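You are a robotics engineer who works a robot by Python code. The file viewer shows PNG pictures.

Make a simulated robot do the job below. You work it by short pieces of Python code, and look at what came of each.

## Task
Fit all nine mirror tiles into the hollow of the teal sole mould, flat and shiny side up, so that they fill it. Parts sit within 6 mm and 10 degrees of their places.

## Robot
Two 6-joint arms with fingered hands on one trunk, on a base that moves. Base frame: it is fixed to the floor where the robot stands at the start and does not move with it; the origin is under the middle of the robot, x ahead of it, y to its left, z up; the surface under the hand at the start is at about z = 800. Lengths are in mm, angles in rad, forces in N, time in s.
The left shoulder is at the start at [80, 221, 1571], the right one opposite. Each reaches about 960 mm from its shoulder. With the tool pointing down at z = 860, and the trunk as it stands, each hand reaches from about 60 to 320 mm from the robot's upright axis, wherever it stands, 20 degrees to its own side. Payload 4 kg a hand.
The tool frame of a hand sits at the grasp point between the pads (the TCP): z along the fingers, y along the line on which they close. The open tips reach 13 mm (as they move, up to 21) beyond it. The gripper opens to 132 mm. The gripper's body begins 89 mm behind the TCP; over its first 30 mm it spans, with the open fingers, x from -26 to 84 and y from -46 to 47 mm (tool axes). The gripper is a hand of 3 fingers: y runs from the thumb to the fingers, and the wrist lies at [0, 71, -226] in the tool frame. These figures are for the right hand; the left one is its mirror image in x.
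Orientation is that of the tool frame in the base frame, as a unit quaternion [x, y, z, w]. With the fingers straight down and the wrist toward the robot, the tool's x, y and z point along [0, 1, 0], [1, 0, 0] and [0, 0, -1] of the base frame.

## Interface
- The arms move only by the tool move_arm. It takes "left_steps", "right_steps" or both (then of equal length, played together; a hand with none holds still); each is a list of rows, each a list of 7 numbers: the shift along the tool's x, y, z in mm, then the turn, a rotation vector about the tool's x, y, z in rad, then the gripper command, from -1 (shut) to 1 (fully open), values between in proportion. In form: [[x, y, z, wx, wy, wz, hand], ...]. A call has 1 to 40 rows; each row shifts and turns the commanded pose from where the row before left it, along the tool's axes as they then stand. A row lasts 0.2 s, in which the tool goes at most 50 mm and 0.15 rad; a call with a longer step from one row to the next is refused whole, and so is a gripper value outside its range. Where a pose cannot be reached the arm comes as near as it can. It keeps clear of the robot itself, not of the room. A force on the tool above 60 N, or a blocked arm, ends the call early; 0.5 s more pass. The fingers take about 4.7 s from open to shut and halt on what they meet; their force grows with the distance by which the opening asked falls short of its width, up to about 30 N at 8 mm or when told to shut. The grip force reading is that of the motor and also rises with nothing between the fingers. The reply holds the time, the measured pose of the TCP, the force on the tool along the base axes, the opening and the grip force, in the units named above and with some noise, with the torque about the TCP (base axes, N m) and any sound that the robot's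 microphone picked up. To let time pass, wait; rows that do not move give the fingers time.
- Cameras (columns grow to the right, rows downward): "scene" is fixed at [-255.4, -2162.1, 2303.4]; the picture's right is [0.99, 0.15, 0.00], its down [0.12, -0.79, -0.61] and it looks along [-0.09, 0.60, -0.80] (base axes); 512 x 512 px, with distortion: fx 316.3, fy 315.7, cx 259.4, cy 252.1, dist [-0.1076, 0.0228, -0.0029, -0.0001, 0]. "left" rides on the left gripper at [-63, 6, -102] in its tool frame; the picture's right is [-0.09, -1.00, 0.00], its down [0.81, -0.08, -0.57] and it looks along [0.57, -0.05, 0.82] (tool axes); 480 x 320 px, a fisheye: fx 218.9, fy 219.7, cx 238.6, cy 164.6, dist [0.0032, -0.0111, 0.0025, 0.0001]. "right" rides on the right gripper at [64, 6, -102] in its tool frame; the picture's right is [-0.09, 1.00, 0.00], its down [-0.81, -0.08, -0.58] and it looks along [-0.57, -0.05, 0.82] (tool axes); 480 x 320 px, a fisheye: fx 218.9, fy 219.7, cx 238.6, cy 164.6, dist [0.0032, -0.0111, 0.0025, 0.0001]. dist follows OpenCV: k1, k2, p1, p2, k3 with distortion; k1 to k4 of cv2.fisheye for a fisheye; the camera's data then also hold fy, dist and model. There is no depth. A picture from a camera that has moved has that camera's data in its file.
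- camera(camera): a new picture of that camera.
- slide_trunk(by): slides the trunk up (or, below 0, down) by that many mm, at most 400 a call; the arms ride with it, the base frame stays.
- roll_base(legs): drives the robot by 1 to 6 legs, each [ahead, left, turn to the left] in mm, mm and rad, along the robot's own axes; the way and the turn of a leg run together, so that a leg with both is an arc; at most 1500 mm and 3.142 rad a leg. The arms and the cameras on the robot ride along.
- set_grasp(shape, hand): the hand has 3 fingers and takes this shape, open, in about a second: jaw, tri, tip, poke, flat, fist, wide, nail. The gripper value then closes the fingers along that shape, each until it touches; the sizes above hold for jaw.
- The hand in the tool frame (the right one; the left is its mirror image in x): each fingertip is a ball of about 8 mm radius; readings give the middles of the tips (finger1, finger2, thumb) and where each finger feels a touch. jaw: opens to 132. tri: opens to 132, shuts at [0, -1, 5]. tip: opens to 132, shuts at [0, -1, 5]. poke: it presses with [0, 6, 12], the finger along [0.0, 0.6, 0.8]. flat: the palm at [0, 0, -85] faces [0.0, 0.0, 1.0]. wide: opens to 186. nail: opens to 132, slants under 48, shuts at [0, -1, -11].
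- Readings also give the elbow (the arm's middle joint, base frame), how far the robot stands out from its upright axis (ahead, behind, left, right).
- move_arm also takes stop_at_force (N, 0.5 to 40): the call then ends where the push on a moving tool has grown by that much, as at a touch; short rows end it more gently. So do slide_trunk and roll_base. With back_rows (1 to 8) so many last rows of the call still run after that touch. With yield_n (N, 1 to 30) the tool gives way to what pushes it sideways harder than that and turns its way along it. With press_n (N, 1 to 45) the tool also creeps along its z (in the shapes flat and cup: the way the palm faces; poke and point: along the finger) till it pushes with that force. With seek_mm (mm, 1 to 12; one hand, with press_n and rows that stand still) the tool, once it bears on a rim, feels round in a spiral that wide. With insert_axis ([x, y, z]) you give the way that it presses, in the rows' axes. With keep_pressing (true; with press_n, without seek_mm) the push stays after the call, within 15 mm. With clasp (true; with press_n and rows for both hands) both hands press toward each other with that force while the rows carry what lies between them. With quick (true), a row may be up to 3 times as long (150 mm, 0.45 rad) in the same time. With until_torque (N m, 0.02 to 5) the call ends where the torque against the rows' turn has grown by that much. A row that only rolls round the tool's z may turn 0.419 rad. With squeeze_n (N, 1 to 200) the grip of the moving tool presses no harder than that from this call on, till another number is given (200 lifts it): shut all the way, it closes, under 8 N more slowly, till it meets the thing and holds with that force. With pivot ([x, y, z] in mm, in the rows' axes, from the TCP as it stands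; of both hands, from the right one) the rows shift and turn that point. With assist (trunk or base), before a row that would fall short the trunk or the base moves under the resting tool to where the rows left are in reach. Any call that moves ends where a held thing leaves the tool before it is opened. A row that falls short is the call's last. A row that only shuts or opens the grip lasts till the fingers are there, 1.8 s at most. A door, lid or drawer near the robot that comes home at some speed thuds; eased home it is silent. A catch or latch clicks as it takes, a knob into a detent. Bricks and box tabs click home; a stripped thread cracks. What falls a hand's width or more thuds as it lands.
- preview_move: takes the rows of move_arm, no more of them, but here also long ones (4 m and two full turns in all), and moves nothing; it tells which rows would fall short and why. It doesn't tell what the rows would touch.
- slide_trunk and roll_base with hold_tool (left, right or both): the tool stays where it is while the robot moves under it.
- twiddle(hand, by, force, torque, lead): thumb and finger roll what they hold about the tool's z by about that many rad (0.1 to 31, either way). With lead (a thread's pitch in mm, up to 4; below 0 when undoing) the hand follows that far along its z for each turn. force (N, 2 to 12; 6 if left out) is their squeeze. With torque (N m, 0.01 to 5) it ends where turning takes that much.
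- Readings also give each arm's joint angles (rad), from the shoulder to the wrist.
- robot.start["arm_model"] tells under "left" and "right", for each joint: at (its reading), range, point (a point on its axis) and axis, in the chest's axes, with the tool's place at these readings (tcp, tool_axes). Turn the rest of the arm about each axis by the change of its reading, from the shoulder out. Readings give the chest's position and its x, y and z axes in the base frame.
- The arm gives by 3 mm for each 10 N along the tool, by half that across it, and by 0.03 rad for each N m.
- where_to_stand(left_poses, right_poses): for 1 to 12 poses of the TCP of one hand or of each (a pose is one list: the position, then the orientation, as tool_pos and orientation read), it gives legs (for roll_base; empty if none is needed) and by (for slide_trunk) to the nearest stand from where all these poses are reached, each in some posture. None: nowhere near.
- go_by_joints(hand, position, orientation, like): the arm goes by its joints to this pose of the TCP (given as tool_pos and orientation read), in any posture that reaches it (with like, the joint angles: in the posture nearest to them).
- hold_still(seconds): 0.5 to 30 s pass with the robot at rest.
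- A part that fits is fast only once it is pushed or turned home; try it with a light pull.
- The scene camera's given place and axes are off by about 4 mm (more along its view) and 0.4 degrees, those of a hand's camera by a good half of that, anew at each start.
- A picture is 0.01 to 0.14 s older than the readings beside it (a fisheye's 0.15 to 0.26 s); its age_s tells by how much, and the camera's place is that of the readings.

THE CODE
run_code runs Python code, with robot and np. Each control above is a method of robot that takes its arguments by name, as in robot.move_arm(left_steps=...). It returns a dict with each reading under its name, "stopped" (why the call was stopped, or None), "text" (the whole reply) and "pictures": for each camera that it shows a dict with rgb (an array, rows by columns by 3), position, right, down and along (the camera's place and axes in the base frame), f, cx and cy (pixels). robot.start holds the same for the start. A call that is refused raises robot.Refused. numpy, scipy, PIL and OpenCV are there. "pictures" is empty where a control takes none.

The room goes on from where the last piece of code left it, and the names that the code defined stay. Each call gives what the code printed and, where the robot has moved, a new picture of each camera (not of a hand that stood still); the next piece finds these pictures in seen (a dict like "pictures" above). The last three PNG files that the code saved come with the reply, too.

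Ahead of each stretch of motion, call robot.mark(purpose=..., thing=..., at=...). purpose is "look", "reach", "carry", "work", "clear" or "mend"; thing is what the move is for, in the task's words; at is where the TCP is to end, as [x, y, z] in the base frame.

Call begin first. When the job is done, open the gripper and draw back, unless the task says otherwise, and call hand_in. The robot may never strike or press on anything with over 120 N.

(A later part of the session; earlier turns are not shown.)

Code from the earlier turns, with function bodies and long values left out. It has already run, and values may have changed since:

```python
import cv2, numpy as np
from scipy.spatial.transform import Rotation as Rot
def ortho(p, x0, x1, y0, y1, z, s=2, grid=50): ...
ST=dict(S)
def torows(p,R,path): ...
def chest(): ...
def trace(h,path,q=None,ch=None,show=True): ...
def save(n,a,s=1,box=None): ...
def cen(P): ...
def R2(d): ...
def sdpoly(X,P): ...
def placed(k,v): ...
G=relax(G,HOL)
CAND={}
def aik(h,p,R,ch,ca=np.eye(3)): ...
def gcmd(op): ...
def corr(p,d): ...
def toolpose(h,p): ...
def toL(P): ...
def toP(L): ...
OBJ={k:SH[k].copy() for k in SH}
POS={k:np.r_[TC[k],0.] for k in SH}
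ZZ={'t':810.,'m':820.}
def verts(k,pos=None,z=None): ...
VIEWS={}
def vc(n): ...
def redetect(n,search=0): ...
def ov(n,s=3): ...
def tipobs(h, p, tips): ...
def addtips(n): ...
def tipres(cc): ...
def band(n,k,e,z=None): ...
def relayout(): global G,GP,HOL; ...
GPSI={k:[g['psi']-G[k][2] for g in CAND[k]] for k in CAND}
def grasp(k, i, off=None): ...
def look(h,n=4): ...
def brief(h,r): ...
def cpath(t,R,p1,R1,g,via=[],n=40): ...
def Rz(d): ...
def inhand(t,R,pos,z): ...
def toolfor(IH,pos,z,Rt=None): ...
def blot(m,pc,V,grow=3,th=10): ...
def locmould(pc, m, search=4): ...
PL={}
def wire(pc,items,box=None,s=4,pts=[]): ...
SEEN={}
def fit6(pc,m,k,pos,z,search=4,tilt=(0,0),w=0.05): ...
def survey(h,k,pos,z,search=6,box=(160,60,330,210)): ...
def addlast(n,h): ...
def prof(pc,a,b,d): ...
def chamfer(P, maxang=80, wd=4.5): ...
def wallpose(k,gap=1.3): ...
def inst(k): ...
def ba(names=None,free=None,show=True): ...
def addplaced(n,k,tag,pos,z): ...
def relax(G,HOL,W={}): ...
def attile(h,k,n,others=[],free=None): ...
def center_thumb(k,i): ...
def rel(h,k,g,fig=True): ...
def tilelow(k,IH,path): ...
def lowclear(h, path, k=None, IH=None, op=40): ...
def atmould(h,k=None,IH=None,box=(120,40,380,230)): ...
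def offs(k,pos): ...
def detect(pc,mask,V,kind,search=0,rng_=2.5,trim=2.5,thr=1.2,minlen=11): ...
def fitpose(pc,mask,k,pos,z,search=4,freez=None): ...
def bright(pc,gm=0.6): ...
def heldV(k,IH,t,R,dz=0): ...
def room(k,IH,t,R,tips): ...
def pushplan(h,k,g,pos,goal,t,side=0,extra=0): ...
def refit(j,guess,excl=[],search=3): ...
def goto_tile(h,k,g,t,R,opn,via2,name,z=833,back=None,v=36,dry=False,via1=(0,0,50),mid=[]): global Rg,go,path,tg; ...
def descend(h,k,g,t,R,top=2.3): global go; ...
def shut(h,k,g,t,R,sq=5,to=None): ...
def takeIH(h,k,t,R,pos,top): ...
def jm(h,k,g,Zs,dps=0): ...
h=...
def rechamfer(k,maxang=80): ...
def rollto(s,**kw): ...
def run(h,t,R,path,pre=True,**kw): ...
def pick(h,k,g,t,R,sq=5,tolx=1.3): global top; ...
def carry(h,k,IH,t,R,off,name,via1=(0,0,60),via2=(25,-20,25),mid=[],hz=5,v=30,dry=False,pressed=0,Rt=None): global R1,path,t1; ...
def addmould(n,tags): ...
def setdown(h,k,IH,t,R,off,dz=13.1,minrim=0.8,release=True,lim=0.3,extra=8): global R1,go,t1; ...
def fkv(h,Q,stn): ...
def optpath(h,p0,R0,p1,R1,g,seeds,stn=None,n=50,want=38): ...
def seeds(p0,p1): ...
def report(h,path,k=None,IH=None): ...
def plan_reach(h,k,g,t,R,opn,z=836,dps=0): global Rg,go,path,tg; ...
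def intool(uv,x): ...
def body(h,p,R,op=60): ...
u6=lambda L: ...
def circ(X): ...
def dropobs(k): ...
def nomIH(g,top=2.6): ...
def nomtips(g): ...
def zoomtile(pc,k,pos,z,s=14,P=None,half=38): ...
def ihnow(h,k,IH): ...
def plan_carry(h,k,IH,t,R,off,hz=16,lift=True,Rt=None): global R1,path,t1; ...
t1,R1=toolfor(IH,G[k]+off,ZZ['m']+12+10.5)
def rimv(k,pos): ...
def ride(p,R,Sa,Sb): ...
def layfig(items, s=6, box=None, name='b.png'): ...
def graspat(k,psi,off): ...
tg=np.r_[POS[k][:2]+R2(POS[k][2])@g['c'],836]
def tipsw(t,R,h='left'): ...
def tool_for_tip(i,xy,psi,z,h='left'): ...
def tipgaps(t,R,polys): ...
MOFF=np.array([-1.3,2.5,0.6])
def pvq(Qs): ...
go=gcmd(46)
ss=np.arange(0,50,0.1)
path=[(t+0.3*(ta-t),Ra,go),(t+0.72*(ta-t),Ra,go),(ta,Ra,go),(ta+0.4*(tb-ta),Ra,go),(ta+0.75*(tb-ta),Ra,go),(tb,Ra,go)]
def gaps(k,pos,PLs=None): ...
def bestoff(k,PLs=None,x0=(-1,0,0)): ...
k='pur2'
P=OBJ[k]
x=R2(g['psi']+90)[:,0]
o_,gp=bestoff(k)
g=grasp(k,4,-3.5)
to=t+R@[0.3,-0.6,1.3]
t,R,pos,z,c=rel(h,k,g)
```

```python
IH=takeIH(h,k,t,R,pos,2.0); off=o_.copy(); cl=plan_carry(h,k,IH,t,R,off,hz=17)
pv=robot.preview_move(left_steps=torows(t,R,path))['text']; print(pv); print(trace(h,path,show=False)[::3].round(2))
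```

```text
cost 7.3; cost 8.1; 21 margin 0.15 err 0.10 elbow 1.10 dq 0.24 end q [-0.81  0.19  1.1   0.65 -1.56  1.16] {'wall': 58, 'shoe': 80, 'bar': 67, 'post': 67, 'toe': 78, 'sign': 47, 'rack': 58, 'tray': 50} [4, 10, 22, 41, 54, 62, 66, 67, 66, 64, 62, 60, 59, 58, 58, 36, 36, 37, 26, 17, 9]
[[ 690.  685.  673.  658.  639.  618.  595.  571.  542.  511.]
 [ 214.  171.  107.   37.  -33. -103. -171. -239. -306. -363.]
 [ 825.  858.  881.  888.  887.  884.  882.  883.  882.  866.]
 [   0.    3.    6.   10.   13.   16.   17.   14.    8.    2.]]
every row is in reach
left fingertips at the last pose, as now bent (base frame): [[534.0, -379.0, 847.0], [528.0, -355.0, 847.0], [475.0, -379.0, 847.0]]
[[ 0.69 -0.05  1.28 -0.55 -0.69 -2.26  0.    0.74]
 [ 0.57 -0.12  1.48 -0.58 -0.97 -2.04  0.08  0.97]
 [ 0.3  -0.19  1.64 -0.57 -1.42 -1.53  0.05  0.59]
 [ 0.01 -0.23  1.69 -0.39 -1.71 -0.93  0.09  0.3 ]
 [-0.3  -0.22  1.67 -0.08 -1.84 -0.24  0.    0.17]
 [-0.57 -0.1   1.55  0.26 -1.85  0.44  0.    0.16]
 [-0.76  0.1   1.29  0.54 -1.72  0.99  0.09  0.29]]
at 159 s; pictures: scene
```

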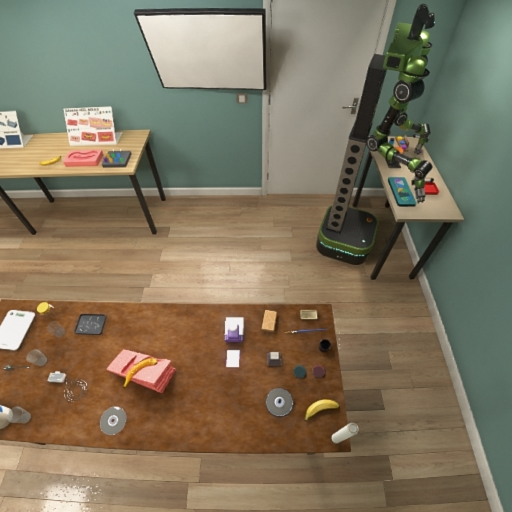

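```python
robot.mark(purpose='carry',thing='large purple mirror tile',at=[float(t1[0]),float(t1[1]),840.0])
run(h,t,R,path,pre=False); t,R,IH=atmould(h,k,IH,(120,20,380,250))
```

```text
stopped: | None | t: 164.1 | left_tool_pos: [504.0, -375.6, 855.5] | left_orientation: [0.629, 0.777, 0.006, 0.002] | left_force: [0.2, -0.3, -0.8] | left_ft_torque: [-0.01, -0.03, 0.03] | left_opening: 39.2 | left_grip_force: 4.9 | left_fingertips: [[-12.1, 27.7, 5.2], [12.1, 26.9, 5.8], [-0.8, -28.9, 3.9]] | left_touch: [[-11.3, 21.3, 5.5], [11.8, 20.8, 5.8], [2.1, -21.7, 4.3]] | left_joint angles: [-0.826, 0.19, 0.0, 1.11, 0.648, -1.55, 1.169]
mould fix [-0.23 -2.9  -1.97 -0.2  -0.27  0.16] res 0.18 215
tcp [ 506.63 -376.64  855.4 ] tilt [0.57 0.8 ]
slip [ 0.11 -0.15 -0.22] res 0.19 free-z 0.8 | tile - goal [-4.53 -2.38  0.16] bottom over rim 16.3
  pur1 off goal [-0.96 -0.76  0.23] moved [ 0.26  0.32 -0.34] res 0.15 n 39 [0 1 2 4 5]
  sil1 off goal [0.6  2.15 0.31] moved [-0.51  1.08  0.49] res 0.17 n 42 [1 4 6]
  yel off goal [-0.3   3.99 -0.25] moved [ 1.03  3.86 -0.53] res 0.40 n 41 [1 3 5]
  grn1 off goal [ 0.64  1.8  -0.1 ] moved [-0.07  1.22 -0.72] res 0.04 n 19 [1 3]
  blu2 off goal [-0.2   3.35 -0.07] moved [ 0.07  0.71 -0.31] res 0.20 n 50 [1 2 4 5]
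  blu1 off goal [ 1.17 -0.07  0.82] moved [0.23 0.21 0.4 ] res 0.19 n 56 [1 3 4 6]
  grn2 off goal [ 1.11 -1.31  2.85] moved [ 0.82 -1.02  0.72] res 0.31 n 65 [1 2 4 6]
at 164 s; pictures: scene, left, a.png
```

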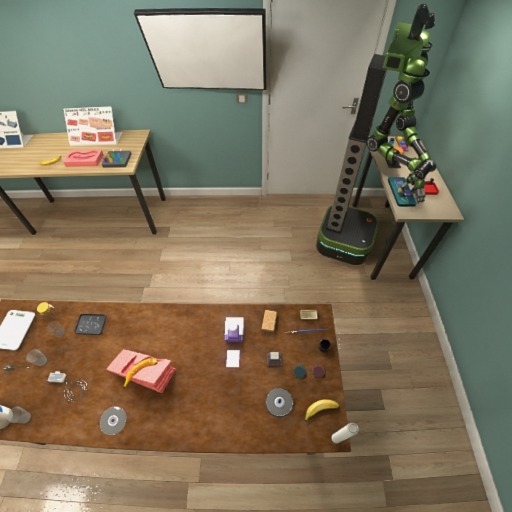

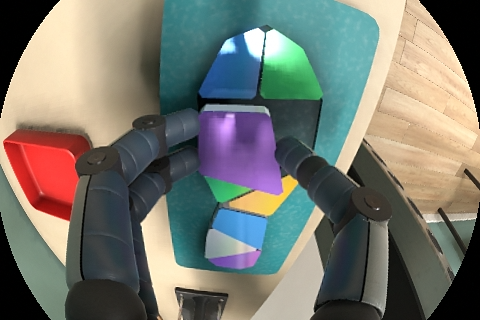

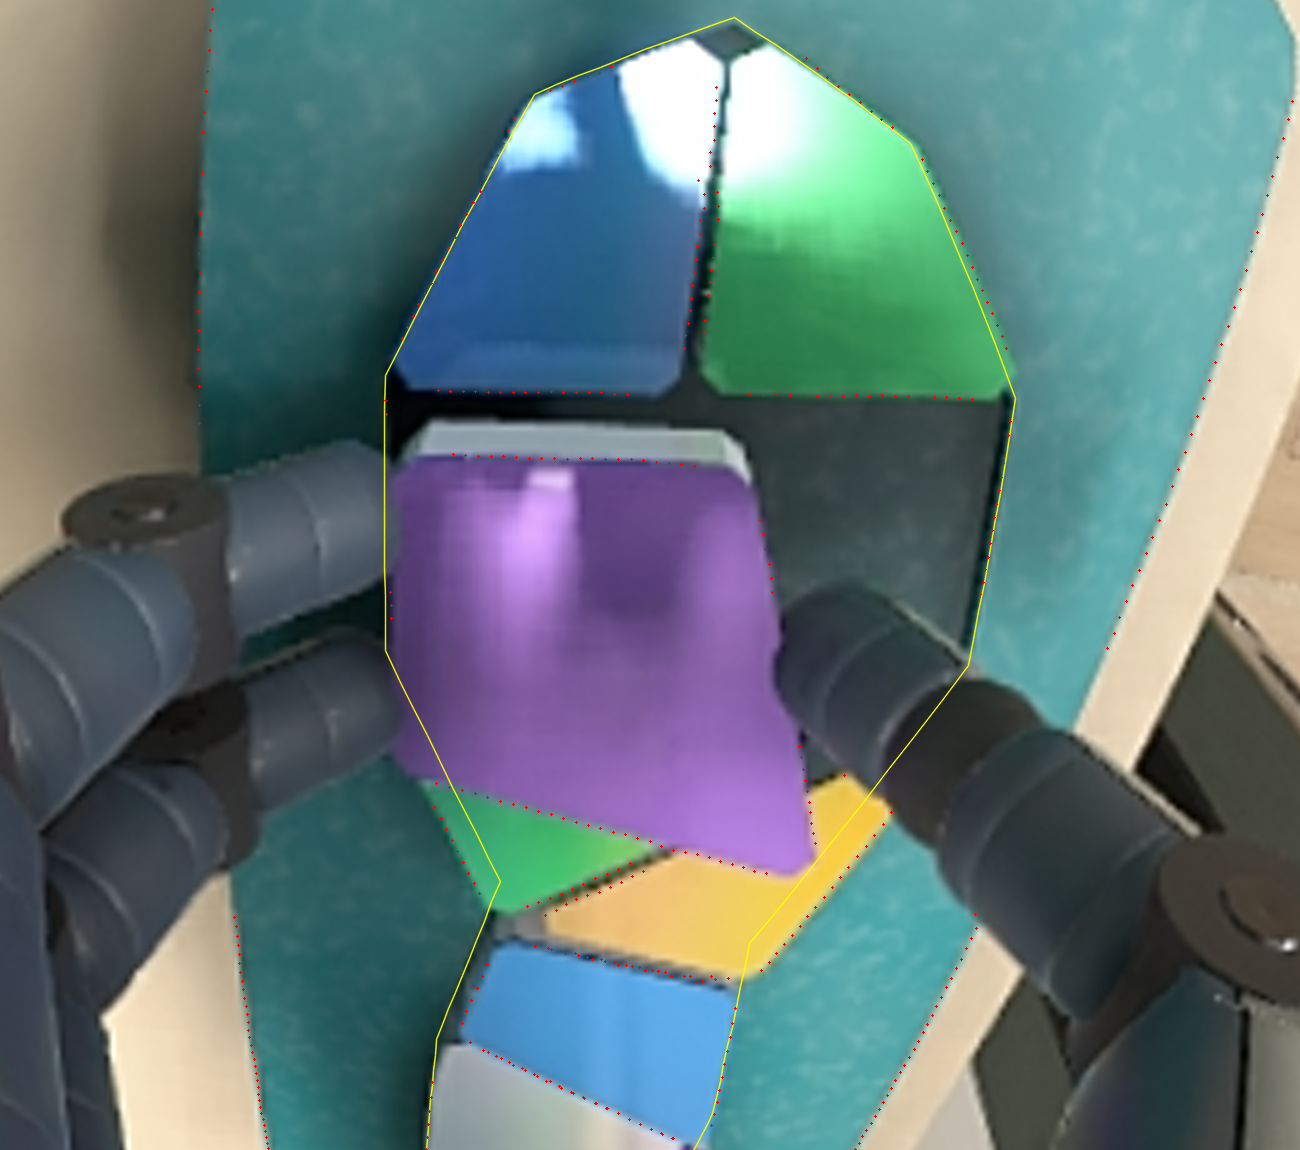

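```python
for j in ('blu1','grn2'): PL[j]=SEEN[j]
PL['grn1']=0.7*PL['grn1']+0.3*SEEN['grn1']; off,gp=bestoff(k); print(off,gp)
t1,R1=toolfor(IH,G[k]+off,837); t1[2]=850.5; t1[:2]=t[:2]+0.5*(t1-t)[:2]
run(h,t,R,[(t+0.6*(t1-t),R1,-1),(t1,R1,-1)],pre=False); t,R,IH=atmould(h,k,IH,(120,20,380,250)); print(room(k,IH,t,R,ST[h+'_fingertips']))
```

```text
[-6.02 -0.48  1.07] {'rim': 6.8, 'yel': 2.7, 'grn1': 2.5, 'blu1': 2.4, 'grn2': 3.6}
stopped: | None | t: 165.7 | left_tool_pos: [503.7, -371.2, 851.4] | left_orientation: [0.623, 0.782, 0.001, 0.001] | left_force: [-0.7, 0.4, 0.6] | left_ft_torque: [-0.04, -0.05, 0.01] | left_opening: 39.2 | left_grip_force: 4.9 | left_fingertips: [[-12.1, 27.7, 5.2], [12.1, 26.9, 5.8], [-0.8, -28.9, 3.9]] | left_touch: [[-11.4, 21.3, 4.4], [11.8, 21.1, 5.7], [1.6, -21.8, 3.3]] | left_joint angles: [-0.815, 0.18, 0.0, 1.108, 0.658, -1.536, 1.164]
mould fix [ 0.8  -3.06 -0.66 -0.05 -0.24  0.19] res 0.19 218
tcp [ 505.69 -374.04  850.93] tilt [0.16 0.25]
slip [-0.02  0.03 -0.  ] res 0.19 free-z 0.4 | tile - goal [-5.57  0.18  1.02] bottom over rim 11.8
  pur1 off goal [-0.89 -0.91  0.08] moved [ 0.33  0.17 -0.48] res 0.17 n 39 [0 1 2 4 5]
  sil1 off goal [0.68 2.18 0.38] moved [-0.43  1.11  0.56] res 0.19 n 43 [1 4 6]
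  yel off goal [-0.15  4.02 -0.37] moved [ 1.17  3.89 -0.65] res 0.49 n 46 [1 3 5]
  grn1 off goal [ 0.69  1.67 -0.25] moved [ 0.01  0.71 -0.65] res 0.10 n 22 [1 3]
  blu2 off goal [-0.09  3.29 -0.16] moved [ 0.17  0.63 -0.4 ] res 0.19 n 52 [1 2 4 5]
  blu1 off goal [ 1.27 -0.16  0.95] moved [ 0.1  -0.09  0.14] res 0.36 n 54 [1 3 4 6]
  grn2 off goal [ 1.32 -1.38  2.81] moved [ 0.21 -0.07 -0.04] res 0.28 n 70 [1 2 4 6]
{'rim': 6.3, 'yel': (2.5, 20.1), 'grn1': (1.8, 2.5), 'blu1': (3.0, 4.1), 'grn2': (4.4, 18.0), 'balls_to_rim': array([-0.,  1., 25.])}
at 166 s; pictures: scene, left, a.png
```

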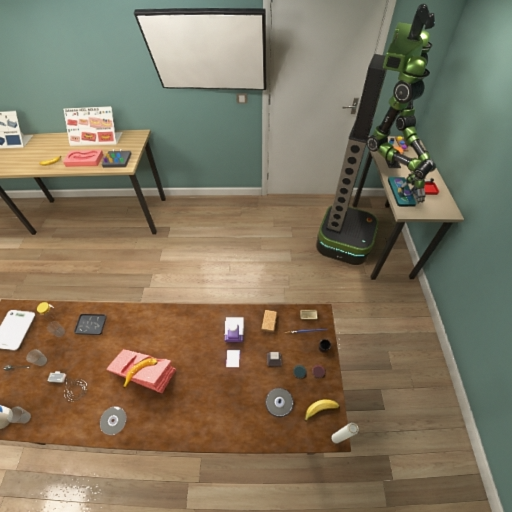

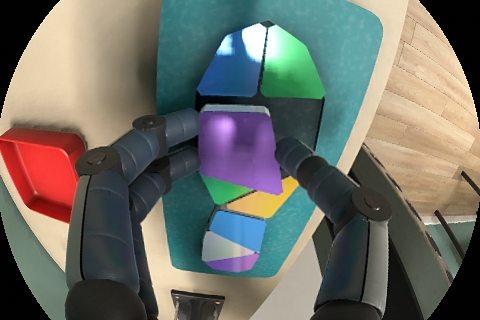

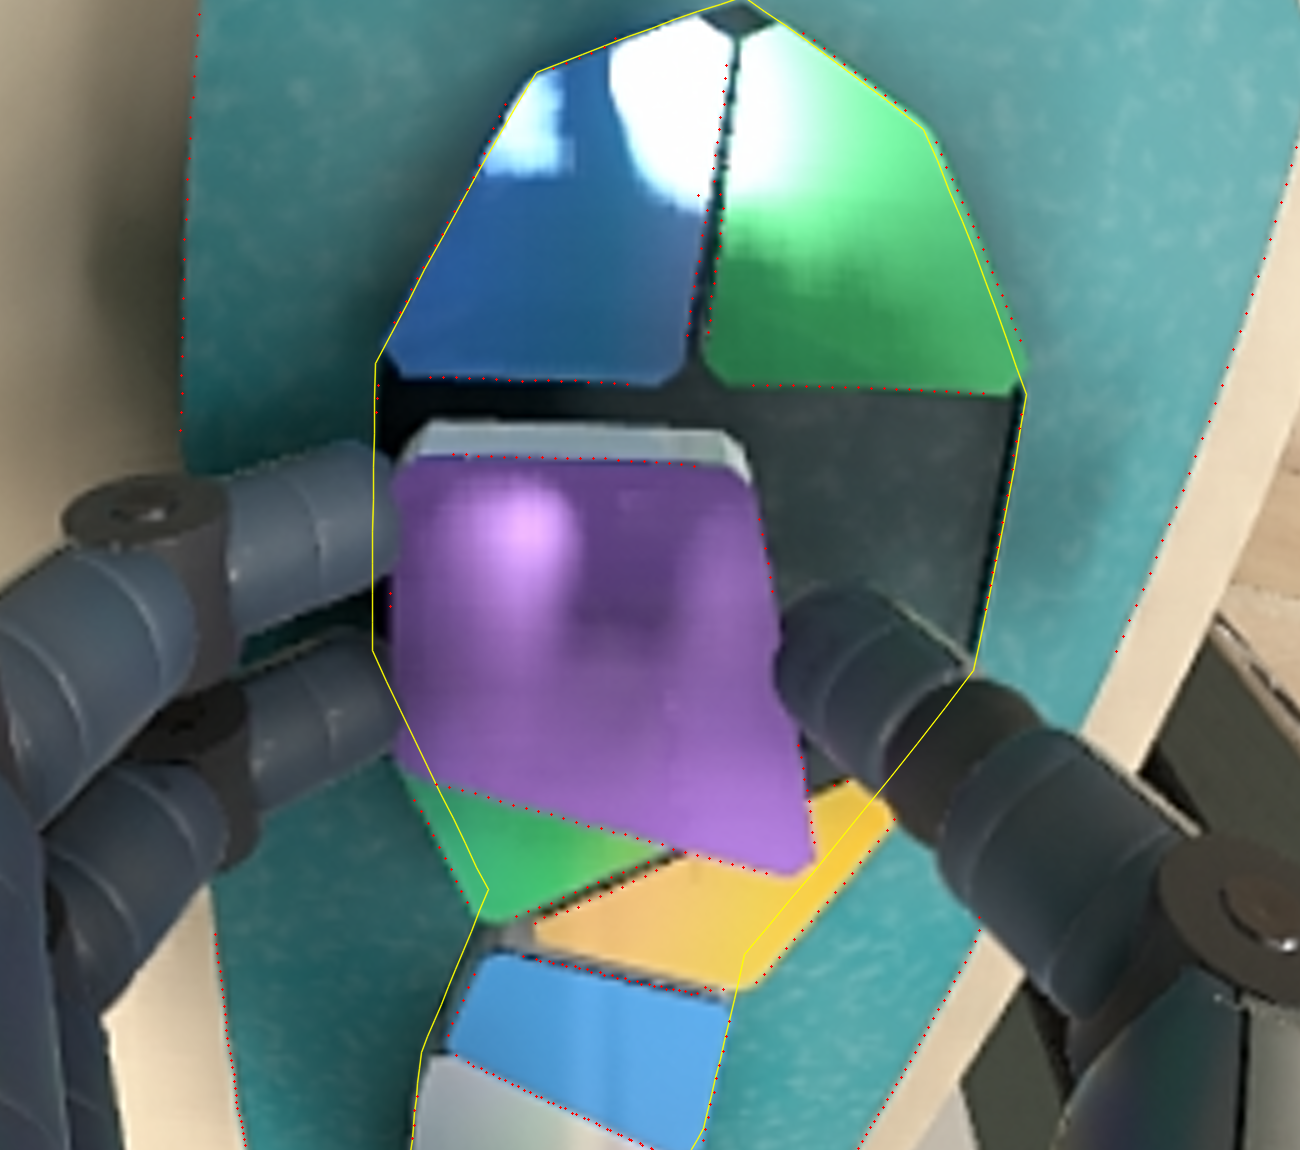

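```python
off=np.array([-5.8,-0.2,1.0]); t,R=setdown(h,k,IH,t,R,off,dz=14.5,minrim=0.9,extra=6)
```

```text
plan {'rim': 6.5, 'yel': (2.6, 20.2), 'grn1': (2.2, 2.7), 'blu1': (2.6, 3.7), 'grn2': (3.9, 17.6), 'balls_to_rim': array([-0.,  1., 25.])}
stopped: | None | t: 166.8 | left_tool_pos: [503.8, -372.7, 839.0] | left_orientation: [0.623, 0.782, 0.002, 0.0] | left_force: [0.5, 0.0, -0.4] | left_ft_torque: [-0.01, -0.01, -0.04] | left_opening: 39.2 | left_grip_force: 5.0 | left_fingertips: [[-12.1, 27.7, 5.2], [12.1, 26.9, 5.8], [-0.8, -28.9, 3.9]] | left_touch: [[-12.0, 21.4, 5.0], [12.2, 20.6, 6.5], [2.7, -23.0, 4.0]] | left_joint angles: [-0.819, 0.199, 0.0, 1.047, 0.66, -1.501, 1.141]
mould fix [-0.45 -2.09 -0.9  -0.15 -0.29  0.2 ] res 0.18 216
tcp [ 505.64 -374.44  841.11] tilt [0.19 0.36]
slip [-0.14  0.17  0.19] res 0.18 free-z 0.1 | tile - goal [-5.73 -0.05  1.22] bottom over rim 2.0
  pur1 off goal [-1.01 -0.8   0.42] moved [ 0.2   0.28 -0.15] res 0.16 n 40 [0 1 2 4 5]
  sil1 off goal [0.59 2.19 0.3 ] moved [-0.52  1.12  0.48] res 0.21 n 44 [1 4 6]
  yel off goal [-0.43  3.24  0.76] moved [0.98 3.17 0.49] res 0.59 n 56 [1 3 5]
  grn1 off goal [0.71 1.88 0.32] moved [ 0.01  0.97 -0.09] res 0.16 n 32 [1 3]
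  blu2 off goal [-0.14  3.26  0.08] moved [ 0.14  0.63 -0.16] res 0.19 n 52 [1 2 4 5]
  blu1 off goal [1.15 0.1  0.5 ] moved [-0.03  0.18 -0.32] res 0.21 n 46 [1 3 4 6]
  grn2 off goal [ 1.22 -1.34  2.97] moved [ 0.1  -0.04  0.12] res 0.37 n 75 [1 2 4 6]
now {'rim': 6.4, 'yel': (2.7, 20.3), 'grn1': (2.2, 2.8), 'blu1': (2.6, 3.8), 'grn2': (4.0, 17.6), 'balls_to_rim': array([-0.,  1., 25.])} [0.1  0.03 1.46]
stopped: | None | t: 167.8 | left_tool_pos: [504.0, -372.8, 839.2] | left_orientation: [0.623, 0.782, 0.001, 0.001] | left_force: [0.3, 0.8, -0.7] | left_mean force: [0.04, 0.07, -0.08] | left_ft_torque: [0.0, -0.02, -0.01] | left_opening: 48.8 | left_grip_force: 0.1 | left_fingertips: [[-12.0, 33.0, 4.9], [12.1, 32.2, 5.9], [0.2, -32.4, 4.0]] | left_joint angles: [-0.819, 0.199, 0.0, 1.047, 0.66, -1.501, 1.14]
mould fix [-0.29 -2.78 -0.55 -0.14 -0.28  0.21] res 0.17 229
tcp [ 505.68 -375.02  840.48] [ 504.14 -373.05  841.47]
6dof [ 504.92 -365.7   834.15  133.62    1.14    0.17] off [-5.28  0.07] 0.5 0.18 corner z [833.6 833.7 834.3 834.4 834.6 834.5 833.6 833.5]
flat [ 505.04 -365.98  133.36] 834.5 off [-5.17 -0.2 ] 0.2 0.25 to rim [ -9.3  -6.3  -5.8  -7.8 -19.3 -17.4 -34.8 -34.9]
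pur2 off [-5.27  0.2   0.53] res 0.20 [1 3 5 7] 6dof z,tilt [834.15   1.12   0.21] rim 5.9
at 168 s; pictures: scene, left, a.png
```

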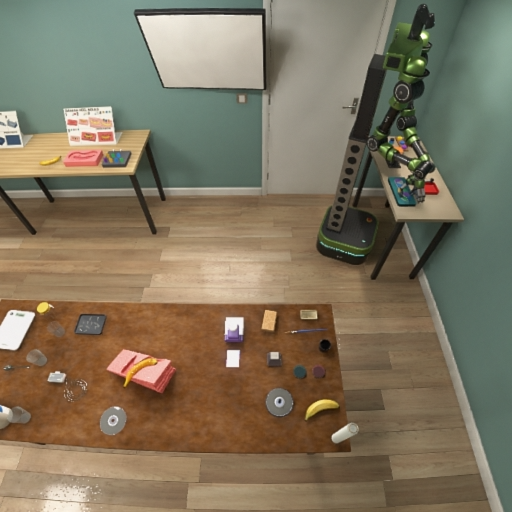

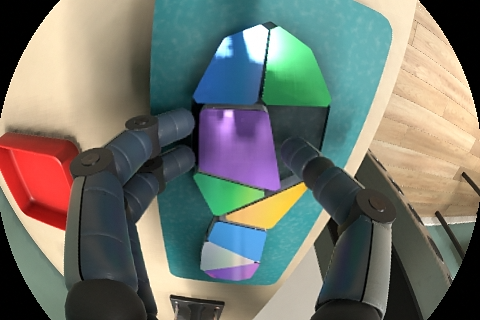

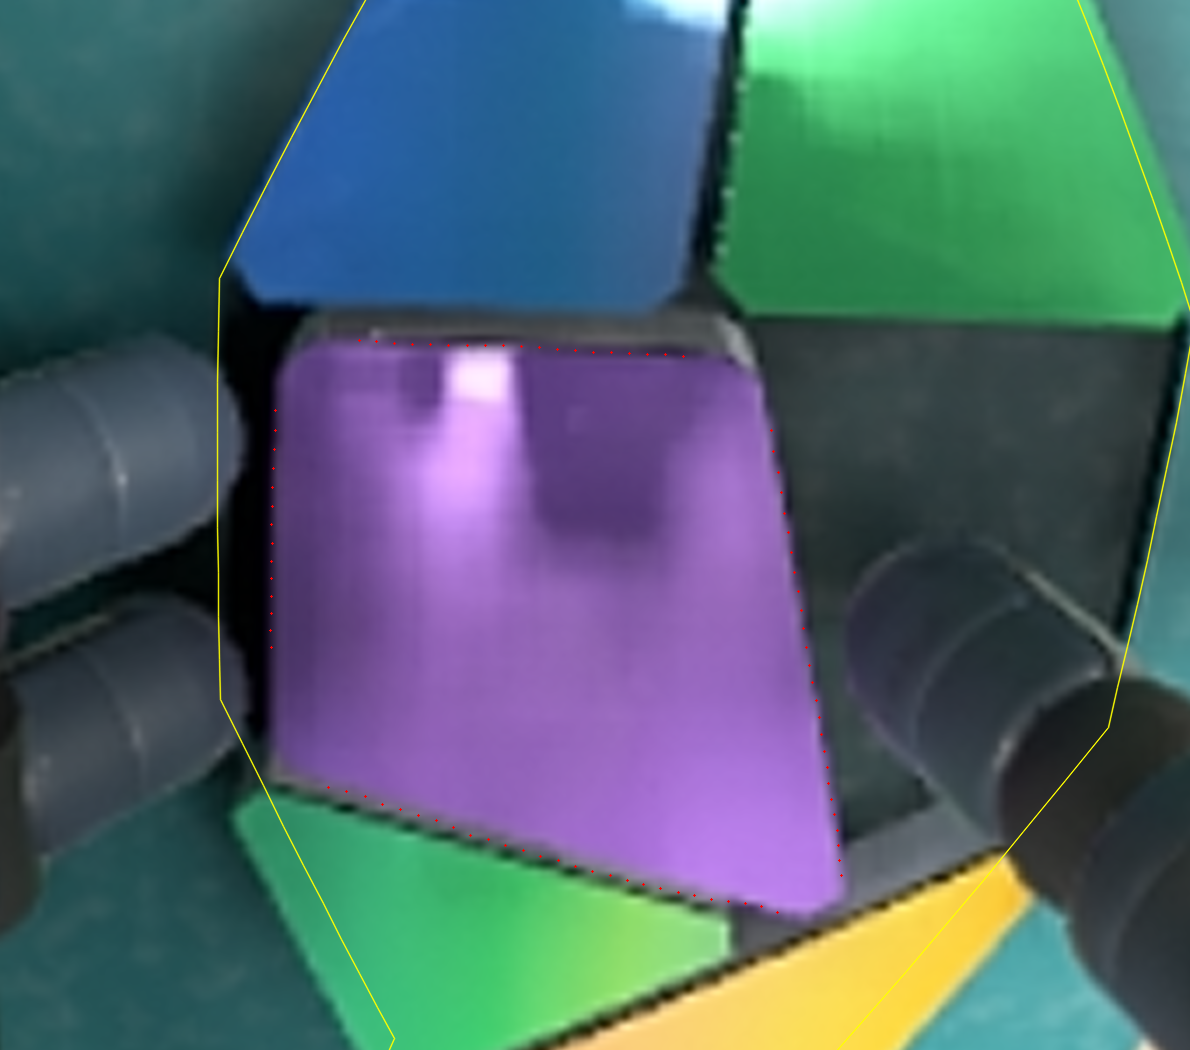

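```python
Pn=placed(k,PL[k]); goal=G[k]+[0.6,2.1,0]; dv=cen(placed(k,goal))-cen(Pn); u=dv/np.linalg.norm(dv)
c0=(cen(Pn)+Pn.mean(0))/2; X=c0-ss[:,None]*u; b0=X[np.argmax(sdpoly(X,Pn)>7.6)]; th=tipsw(t,R)[2]; print(b0,th,dv)
d0=np.r_[b0-th[:2],0]; d1=np.r_[b0+dv-th[:2],0]
robot.mark(purpose='work',thing='large purple mirror tile',at=[float(v) for v in t+d1+MOFF])
run(h,t,R,[(t+0.9*d0,R,go),(t+d0+0.55*(d1-d0),R,go),(t+d1,R,go)],pre=False); tb=t+d1
PL[k]=goal; t,R,_=atmould(h,None,None,(120,20,380,250)); print(t-tb)
```

```text
[ 476.61 -379.85] [ 474.03 -381.81  836.3 ] [5.87 1.9 ]
stopped: | None | t: 168.9 | left_tool_pos: [511.9, -369.8, 840.0] | left_orientation: [0.623, 0.782, 0.001, 0.001] | left_force: [-0.6, -0.7, 1.3] | left_ft_torque: [0.0, 0.02, -0.01] | left_opening: 49.3 | left_grip_force: 0.1 | left_fingertips: [[-12.0, 33.0, 4.9], [12.1, 32.2, 5.9], [-0.3, -33.6, 3.5]] | left_touch: [-, -, [2.3, -27.4, 7.8]] | left_joint angles: [-0.798, 0.201, 0.0, 1.045, 0.656, -1.513, 1.124]
mould fix [ 1.36 -2.62 -1.49 -0.15 -0.27  0.26] res 0.2 231
tcp [ 512.92 -371.14  840.43] tilt [0.13 0.29]
  pur1 off goal [-0.93 -0.79  0.27] moved [ 0.28  0.29 -0.29] res 0.10 n 40 [0 1 2 4 5]
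  sil1 off goal [1.27 2.05 0.54] moved [0.17 0.97 0.72] res 0.04 n 36 [1 6]
  yel off goal [-0.38  2.6   2.87] moved [1.18 2.64 2.6 ] res 0.74 n 60 [1 3 5]
  grn1 off goal [0.92 1.07 0.8 ] moved [0.18 0.22 0.4 ] res 0.44 n 56 [1 3 5]
  blu2 off goal [-0.12  3.31  0.12] moved [ 0.16  0.68 -0.13] res 0.18 n 52 [1 2 4 5]
  blu1 off goal [ 1.05 -0.3   0.1 ] moved [-0.14 -0.19 -0.72] res 0.18 n 63 [1 4 6]
  grn2 off goal [ 0.9  -1.3   2.53] moved [-0.19  0.04 -0.32] res 0.53 n 73 [1 2 4 6]
  pur2 off goal [-2.59  1.46  0.38] moved [-3.22 -0.63  0.38] res 0.19 n 79 [1 3 5 7]
[-1.22  0.02 -0.06]
at 169 s; pictures: scene, left, a.png
```

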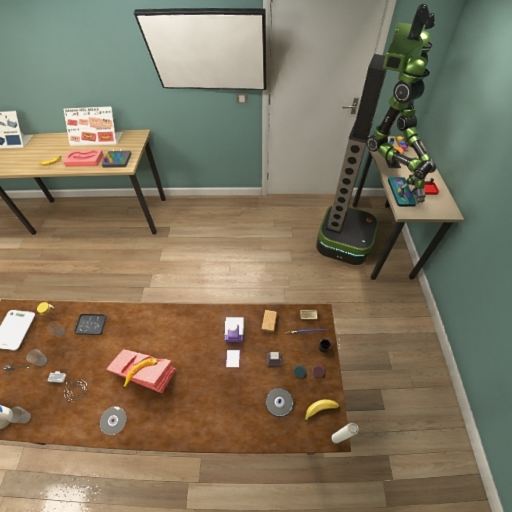

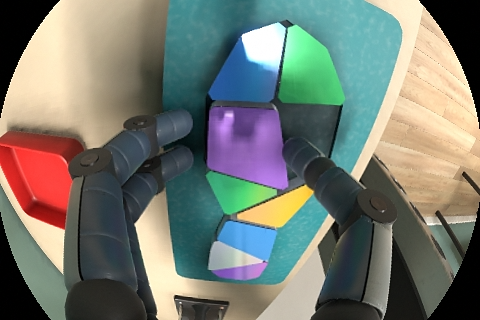

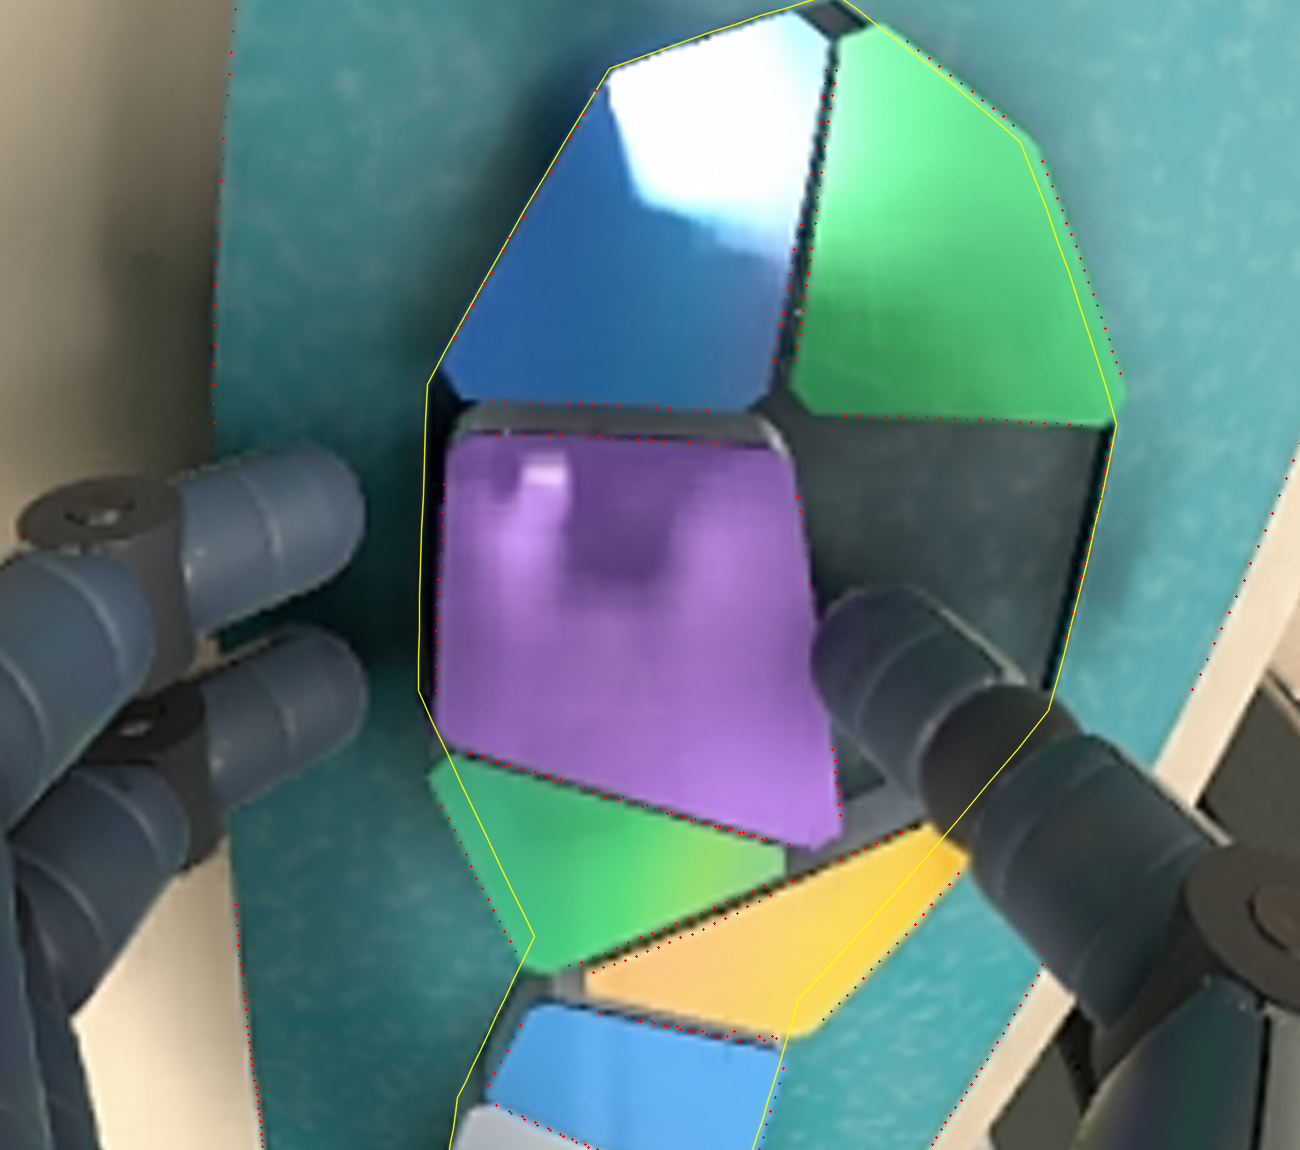

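```python
d_=np.array([3.7,0.8,-0.5]); run(h,t,R,[(t+0.6*d_,R,go),(t+d_,R,go)],pre=False)
t,R,_=atmould(h,None,None,(120,20,380,250))
```

```text
stopped: | None | t: 169.7 | left_tool_pos: [515.5, -370.4, 838.6] | left_orientation: [0.623, 0.782, 0.001, 0.001] | left_force: [-0.8, -0.5, 0.0] | left_ft_torque: [0.02, 0.02, 0.0] | left_opening: 49.4 | left_grip_force: 0.1 | left_fingertips: [[-12.0, 33.0, 4.9], [12.1, 32.2, 5.9], [-0.3, -33.6, 3.5]] | left_touch: [-, -, [2.0, -26.0, 7.0]] | left_joint angles: [-0.792, 0.206, 0.0, 1.035, 0.654, -1.511, 1.117]
mould fix [ 1.62 -1.53 -1.14 -0.04 -0.23  0.25] res 0.19 230
tcp [ 515.22 -370.75  839.32] tilt [0.18 0.19]
  pur1 off goal [-0.81 -0.81  0.12] moved [ 0.41  0.26 -0.45] res 0.06 n 40 [0 1 2 4 5]
  sil1 off goal [1.29 2.11 0.33] moved [0.18 1.05 0.51] res 0.15 n 36 [1 6]
  yel off goal [-0.3   2.62  2.97] moved [1.27 2.67 2.7 ] res 0.80 n 60 [1 3 5]
  grn1 off goal [0.93 1.35 0.4 ] moved [ 0.22  0.45 -0.  ] res 0.19 n 56 [1 3 5]
  blu2 off goal [-0.02  3.28 -0.17] moved [ 0.24  0.62 -0.41] res 0.17 n 52 [1 2 4 5]
  blu1 off goal [ 1.19 -0.27  0.21] moved [ 0.   -0.17 -0.61] res 0.17 n 63 [1 3 4 6]
  grn2 off goal [ 0.93 -1.25  2.34] moved [-0.14  0.1  -0.51] res 0.53 n 72 [1 2 4 6]
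  pur2 off goal [-0.01  2.27  0.25] moved [-0.63  0.18  0.25] res 0.17 n 81 [1 3 5 7]
at 170 s; pictures: scene, a.png
```

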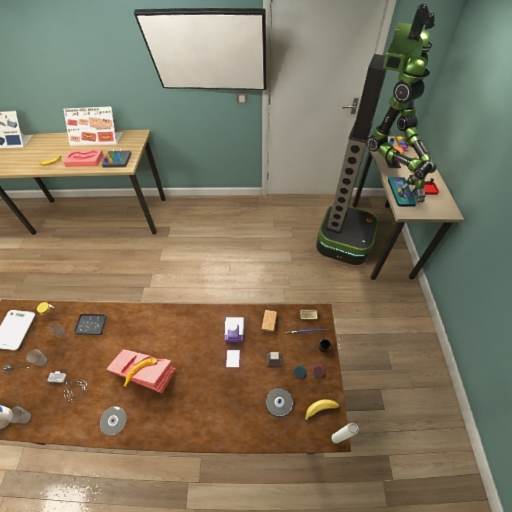

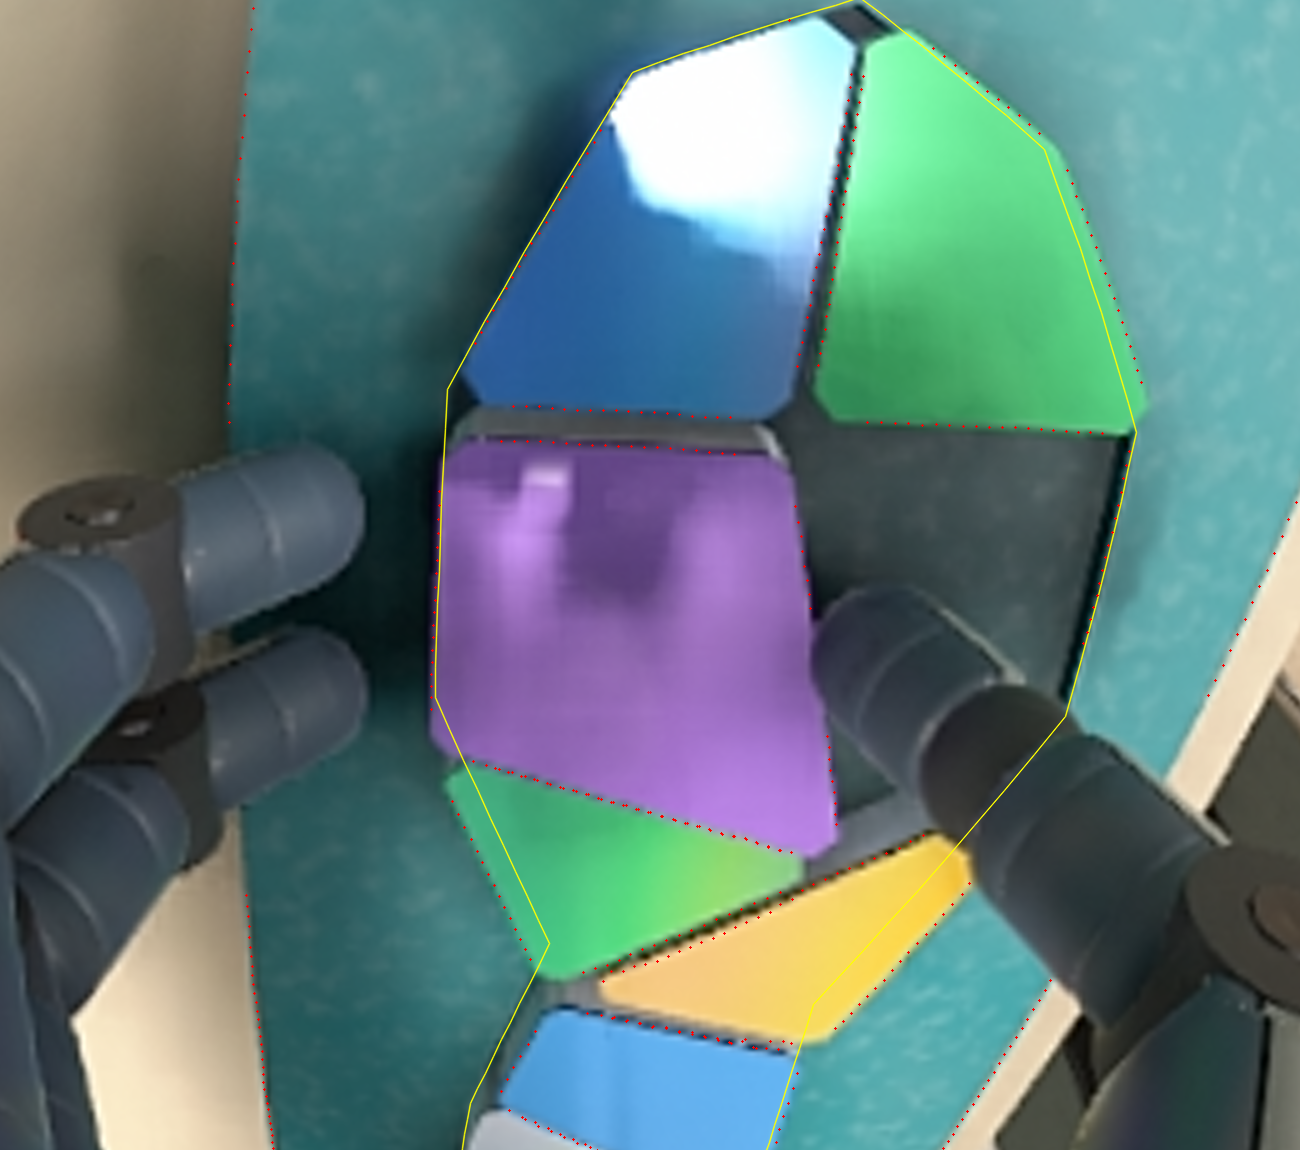

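```python
PL['pur2']=SEEN['pur2']; PL['grn1']=SEEN['grn1']; PL['grn2']=SEEN['grn2']; PL['blu1']=SEEN['blu1']
print(gaps('pur2',PL['pur2'])); print(bestoff('sil2')); print(bestoff('sil2',{**PL,'pur2':PL['pur2']+[0.6,0.1,0]}))
k='sil2'; P=OBJ[k]; print(np.linalg.norm(np.roll(P,-1,0)-P,axis=1),np.degrees(toL(P)[:,0]),G[k],POS[k])
for i,c_ in enumerate(CAND[k]): print(i,c_['typ'],round(GPSI[k][i]),round(c_['psi']),c_['w'],c_['ang'],c_['over'])
g=grasp(k,1); MOFF=np.array([-1.4,2.0,0.6]); tw=t+MOFF
cl=plan_reach(h,k,g,tw+[-1.2,-0.6,0],R,49,z=842)
pv=robot.preview_move(left_steps=torows(tw,R,path))['text']; print(pv); print(trace(h,path,show=False)[::3].round(2))
```

```text
{'rim': 0.27285991521427105, 'yel': 5.263833410047935, 'grn1': 0.03251108447173394, 'blu1': 3.671972158001306, 'grn2': 8.34213621341342}
(array([ 0.68, -0.08,  0.29]), {'rim': 1.5, 'yel': 2.1, 'grn1': 7.7, 'blu1': 7.0, 'grn2': 1.6, 'pur2': 1.5})
(array([0.95, 0.19, 0.29]), {'rim': 1.7, 'yel': 2.1, 'grn1': 7.4, 'blu1': 6.9, 'grn2': 1.8, 'pur2': 1.7})
[ 5.   33.08  5.   49.92  5.   27.44 36.15] [-177.82 -133.31  -81.11  -28.92   24.85   78.63  137.67] [ 471.61 -386.45   59.31] [702.12 -57.75   0.  ]
0 edge -28 32 33.5 [ 0.    0.   14.07] {'pur2': 14.6}
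1 edge -223 -162 33.5 [ -0.     0.   -14.07] {'pur2': 14.5}
2 edge 79 139 51.75 [ -0.    0.  -11.5] {'yel': 14.3, 'pur2': 5.6, 'blu1': 9.1, 'grn2': 5.4}
3 strad -101 -41 46.375 [ 64.32 -30.67   0.  ] {'yel': 6.7, 'pur2': 13.9, 'blu1': 1.4, 'grn2': 14.5}
4 strad 44 104 46.0 [ 34.67 -72.28  -4.  ] {'yel': 10.8, 'grn1': 7.0, 'pur2': 8.2, 'grn2': 14.6}
5 edge -132 -72 51.5 [  0.     0.   -30.67] {'yel': 14.4, 'grn2': 14.6}
6 strad -228 -168 31.875 [  5.93 -27.11 -20.  ] {'pur2': 14.6}
cost 3.7; cost 3.7; 19 margin 0.44 err 0.02 elbow 1.04 dq 0.10 end q [ 0.17 -0.16  1.46  0.59 -0.81  2.17] {'wall': 63, 'tray': 44} [5, 15, 14, 26, 33, 45, 48, 74, 74, 74, 74, 73, 71, 67, 62, 55, 46, 34, 27]
[[ 513.  533.  560.  586.  612.  637.  662.  683.  701.]
 [-369. -349. -310. -269. -228. -188. -147. -106.  -66.]
 [ 854.  873.  885.  889.  890.  888.  883.  870.  849.]
 [   0.    0.    1.    1.    1.    1.    1.    1.    0.]]
every row is in reach
left fingertips at the last pose, as now bent (base frame): [[690.0, -24.0, 835.0], [674.0, -41.0, 834.0], [732.0, -77.0, 837.0]]
[[-0.79  0.21  1.04  0.65 -1.53  1.12  0.    0.47]
 [-0.71  0.12  1.26  0.68 -1.55  1.29  0.02  0.45]
 [-0.52 -0.02  1.46  0.7  -1.47  1.51  0.01  0.54]
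 [-0.33 -0.12  1.57  0.69 -1.34  1.68  0.    0.66]
 [-0.13 -0.17  1.61  0.66 -1.19  1.85  0.01  0.81]
 [ 0.04 -0.18  1.57  0.62 -1.01  2.01  0.01  0.97]
 [ 0.17 -0.16  1.46  0.59 -0.81  2.17  0.    0.84]]
at 170 s; pictures: scene
```

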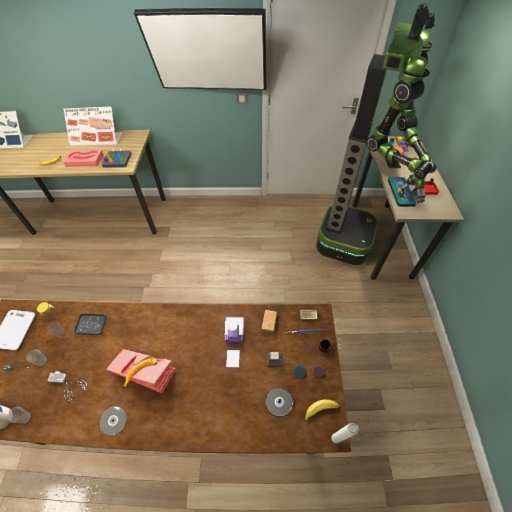

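```python
g=grasp(k,0); print(g)
cl=plan_reach(h,k,g,tw+[-1.2,-0.6,0],R,49,z=842)
pv=robot.preview_move(left_steps=torows(tw,R,path))['text']; print(pv); print(trace(h,path,show=False)[::3].round(2))
I_=nomIH(g); ax=np.r_[R2(g['psi']+G[k][2]-90)[:,0],0]; Rt=Rot.from_rotvec(ax*np.radians(10)).as_matrix()@Rz(G[k][2]); a,b=toolfor(I_,G[k],841,Rt); print(a,b,aik(h,a,b,*chest()))
if 'every row is in reach' in pv and cl>15:
    robot.mark(purpose='reach',thing='last silver mirror tile',at=[float(tg[0]),float(tg[1]),815.5])
    run(h,tw,R,path,pre=False)
    p,pc,m,t,R=look(h,4); c=POS[k][:2]; s=10
    o=ortho(pc,c[0]-50,c[0]+50,c[1]-50,c[1]+50,ZZ['t'],s,10); P=verts(k)[:,:2]; cv2.polylines(o,[np.c_[(P[:,0]-c[0]+50)*s,(c[1]+50-P[:,1])*s].round().astype(np.int32)],True,(255,0,0),1); save('a.png',o)
```

```text
{'psi': np.float64(-28.92105919584819), 'c': array([2.33, 1.65]), 'w': np.float64(35.1), 'ang': array([ 0.  , -0.  , 13.41])}
cost 5.3; cost 5.2; 14 margin 0.08 err 0.09 elbow 1.04 dq 0.19 end q [-0.01  0.19  1.06 -0.18 -1.93 -0.27] {'wall': 21, 'tray': 40} [5, 15, 19, 31, 40, 63, 62, 62, 62, 57, 43, 27, 24, 27]
[[ 513.  551.  592.  630.  671.  702.  704.]
 [-369. -331. -259. -185. -113.  -61.  -56.]
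 [ 854.  880.  883.  885.  882.  848.  842.]
 [   0.    4.   10.   15.   20.   12.    0.]]
every row is in reach
left fingertips at the last pose, as now bent (base frame): [[729.0, -81.0, 836.0], [740.0, -60.0, 835.0], [676.0, -38.0, 836.0]]
[[-0.79  0.21  1.04  0.65 -1.53  1.12  0.    0.47]
 [-0.69  0.12  1.29  0.55 -1.72  1.02  0.05  0.28]
 [-0.45 -0.05  1.51  0.3  -1.84  0.57  0.09  0.16]
 [-0.12 -0.12  1.58  0.03 -1.82  0.    0.07  0.19]
 [-0.    0.14  1.14 -0.17 -1.89 -0.27  0.    0.12]]
[ 470.98 -383.84  843.78] [[-0.51  0.85  0.15]
 [ 0.86  0.5   0.09]
 [-0.    0.17 -0.98]] [(array([-0.98,  0.12,  1.19,  0.55, -1.26,  1.58]), np.float64(0.7490899853676731)), (array([-0.98,  0.12,  1.19, -2.59,  1.26, -1.56]), np.float64(0.2679218702533408))]
stopped: | None | t: 173.1 | left_tool_pos: [705.9, -54.8, 840.2] | left_orientation: [0.86, 0.511, 0.001, 0.003] | left_force: [-0.1, 0.4, -0.8] | left_ft_torque: [-0.02, -0.01, 0.01] | left_opening: 47.4 | left_grip_force: 0.1 | left_fingertips: [[-12.1, 31.9, 5.3], [12.2, 32.0, 5.3], [0.1, -33.1, 4.1]] | left_joint angles: [-0.005, 0.178, 0.0, 1.077, -0.173, -1.923, -0.265]
at 173 s; pictures: scene, left, a.png
```

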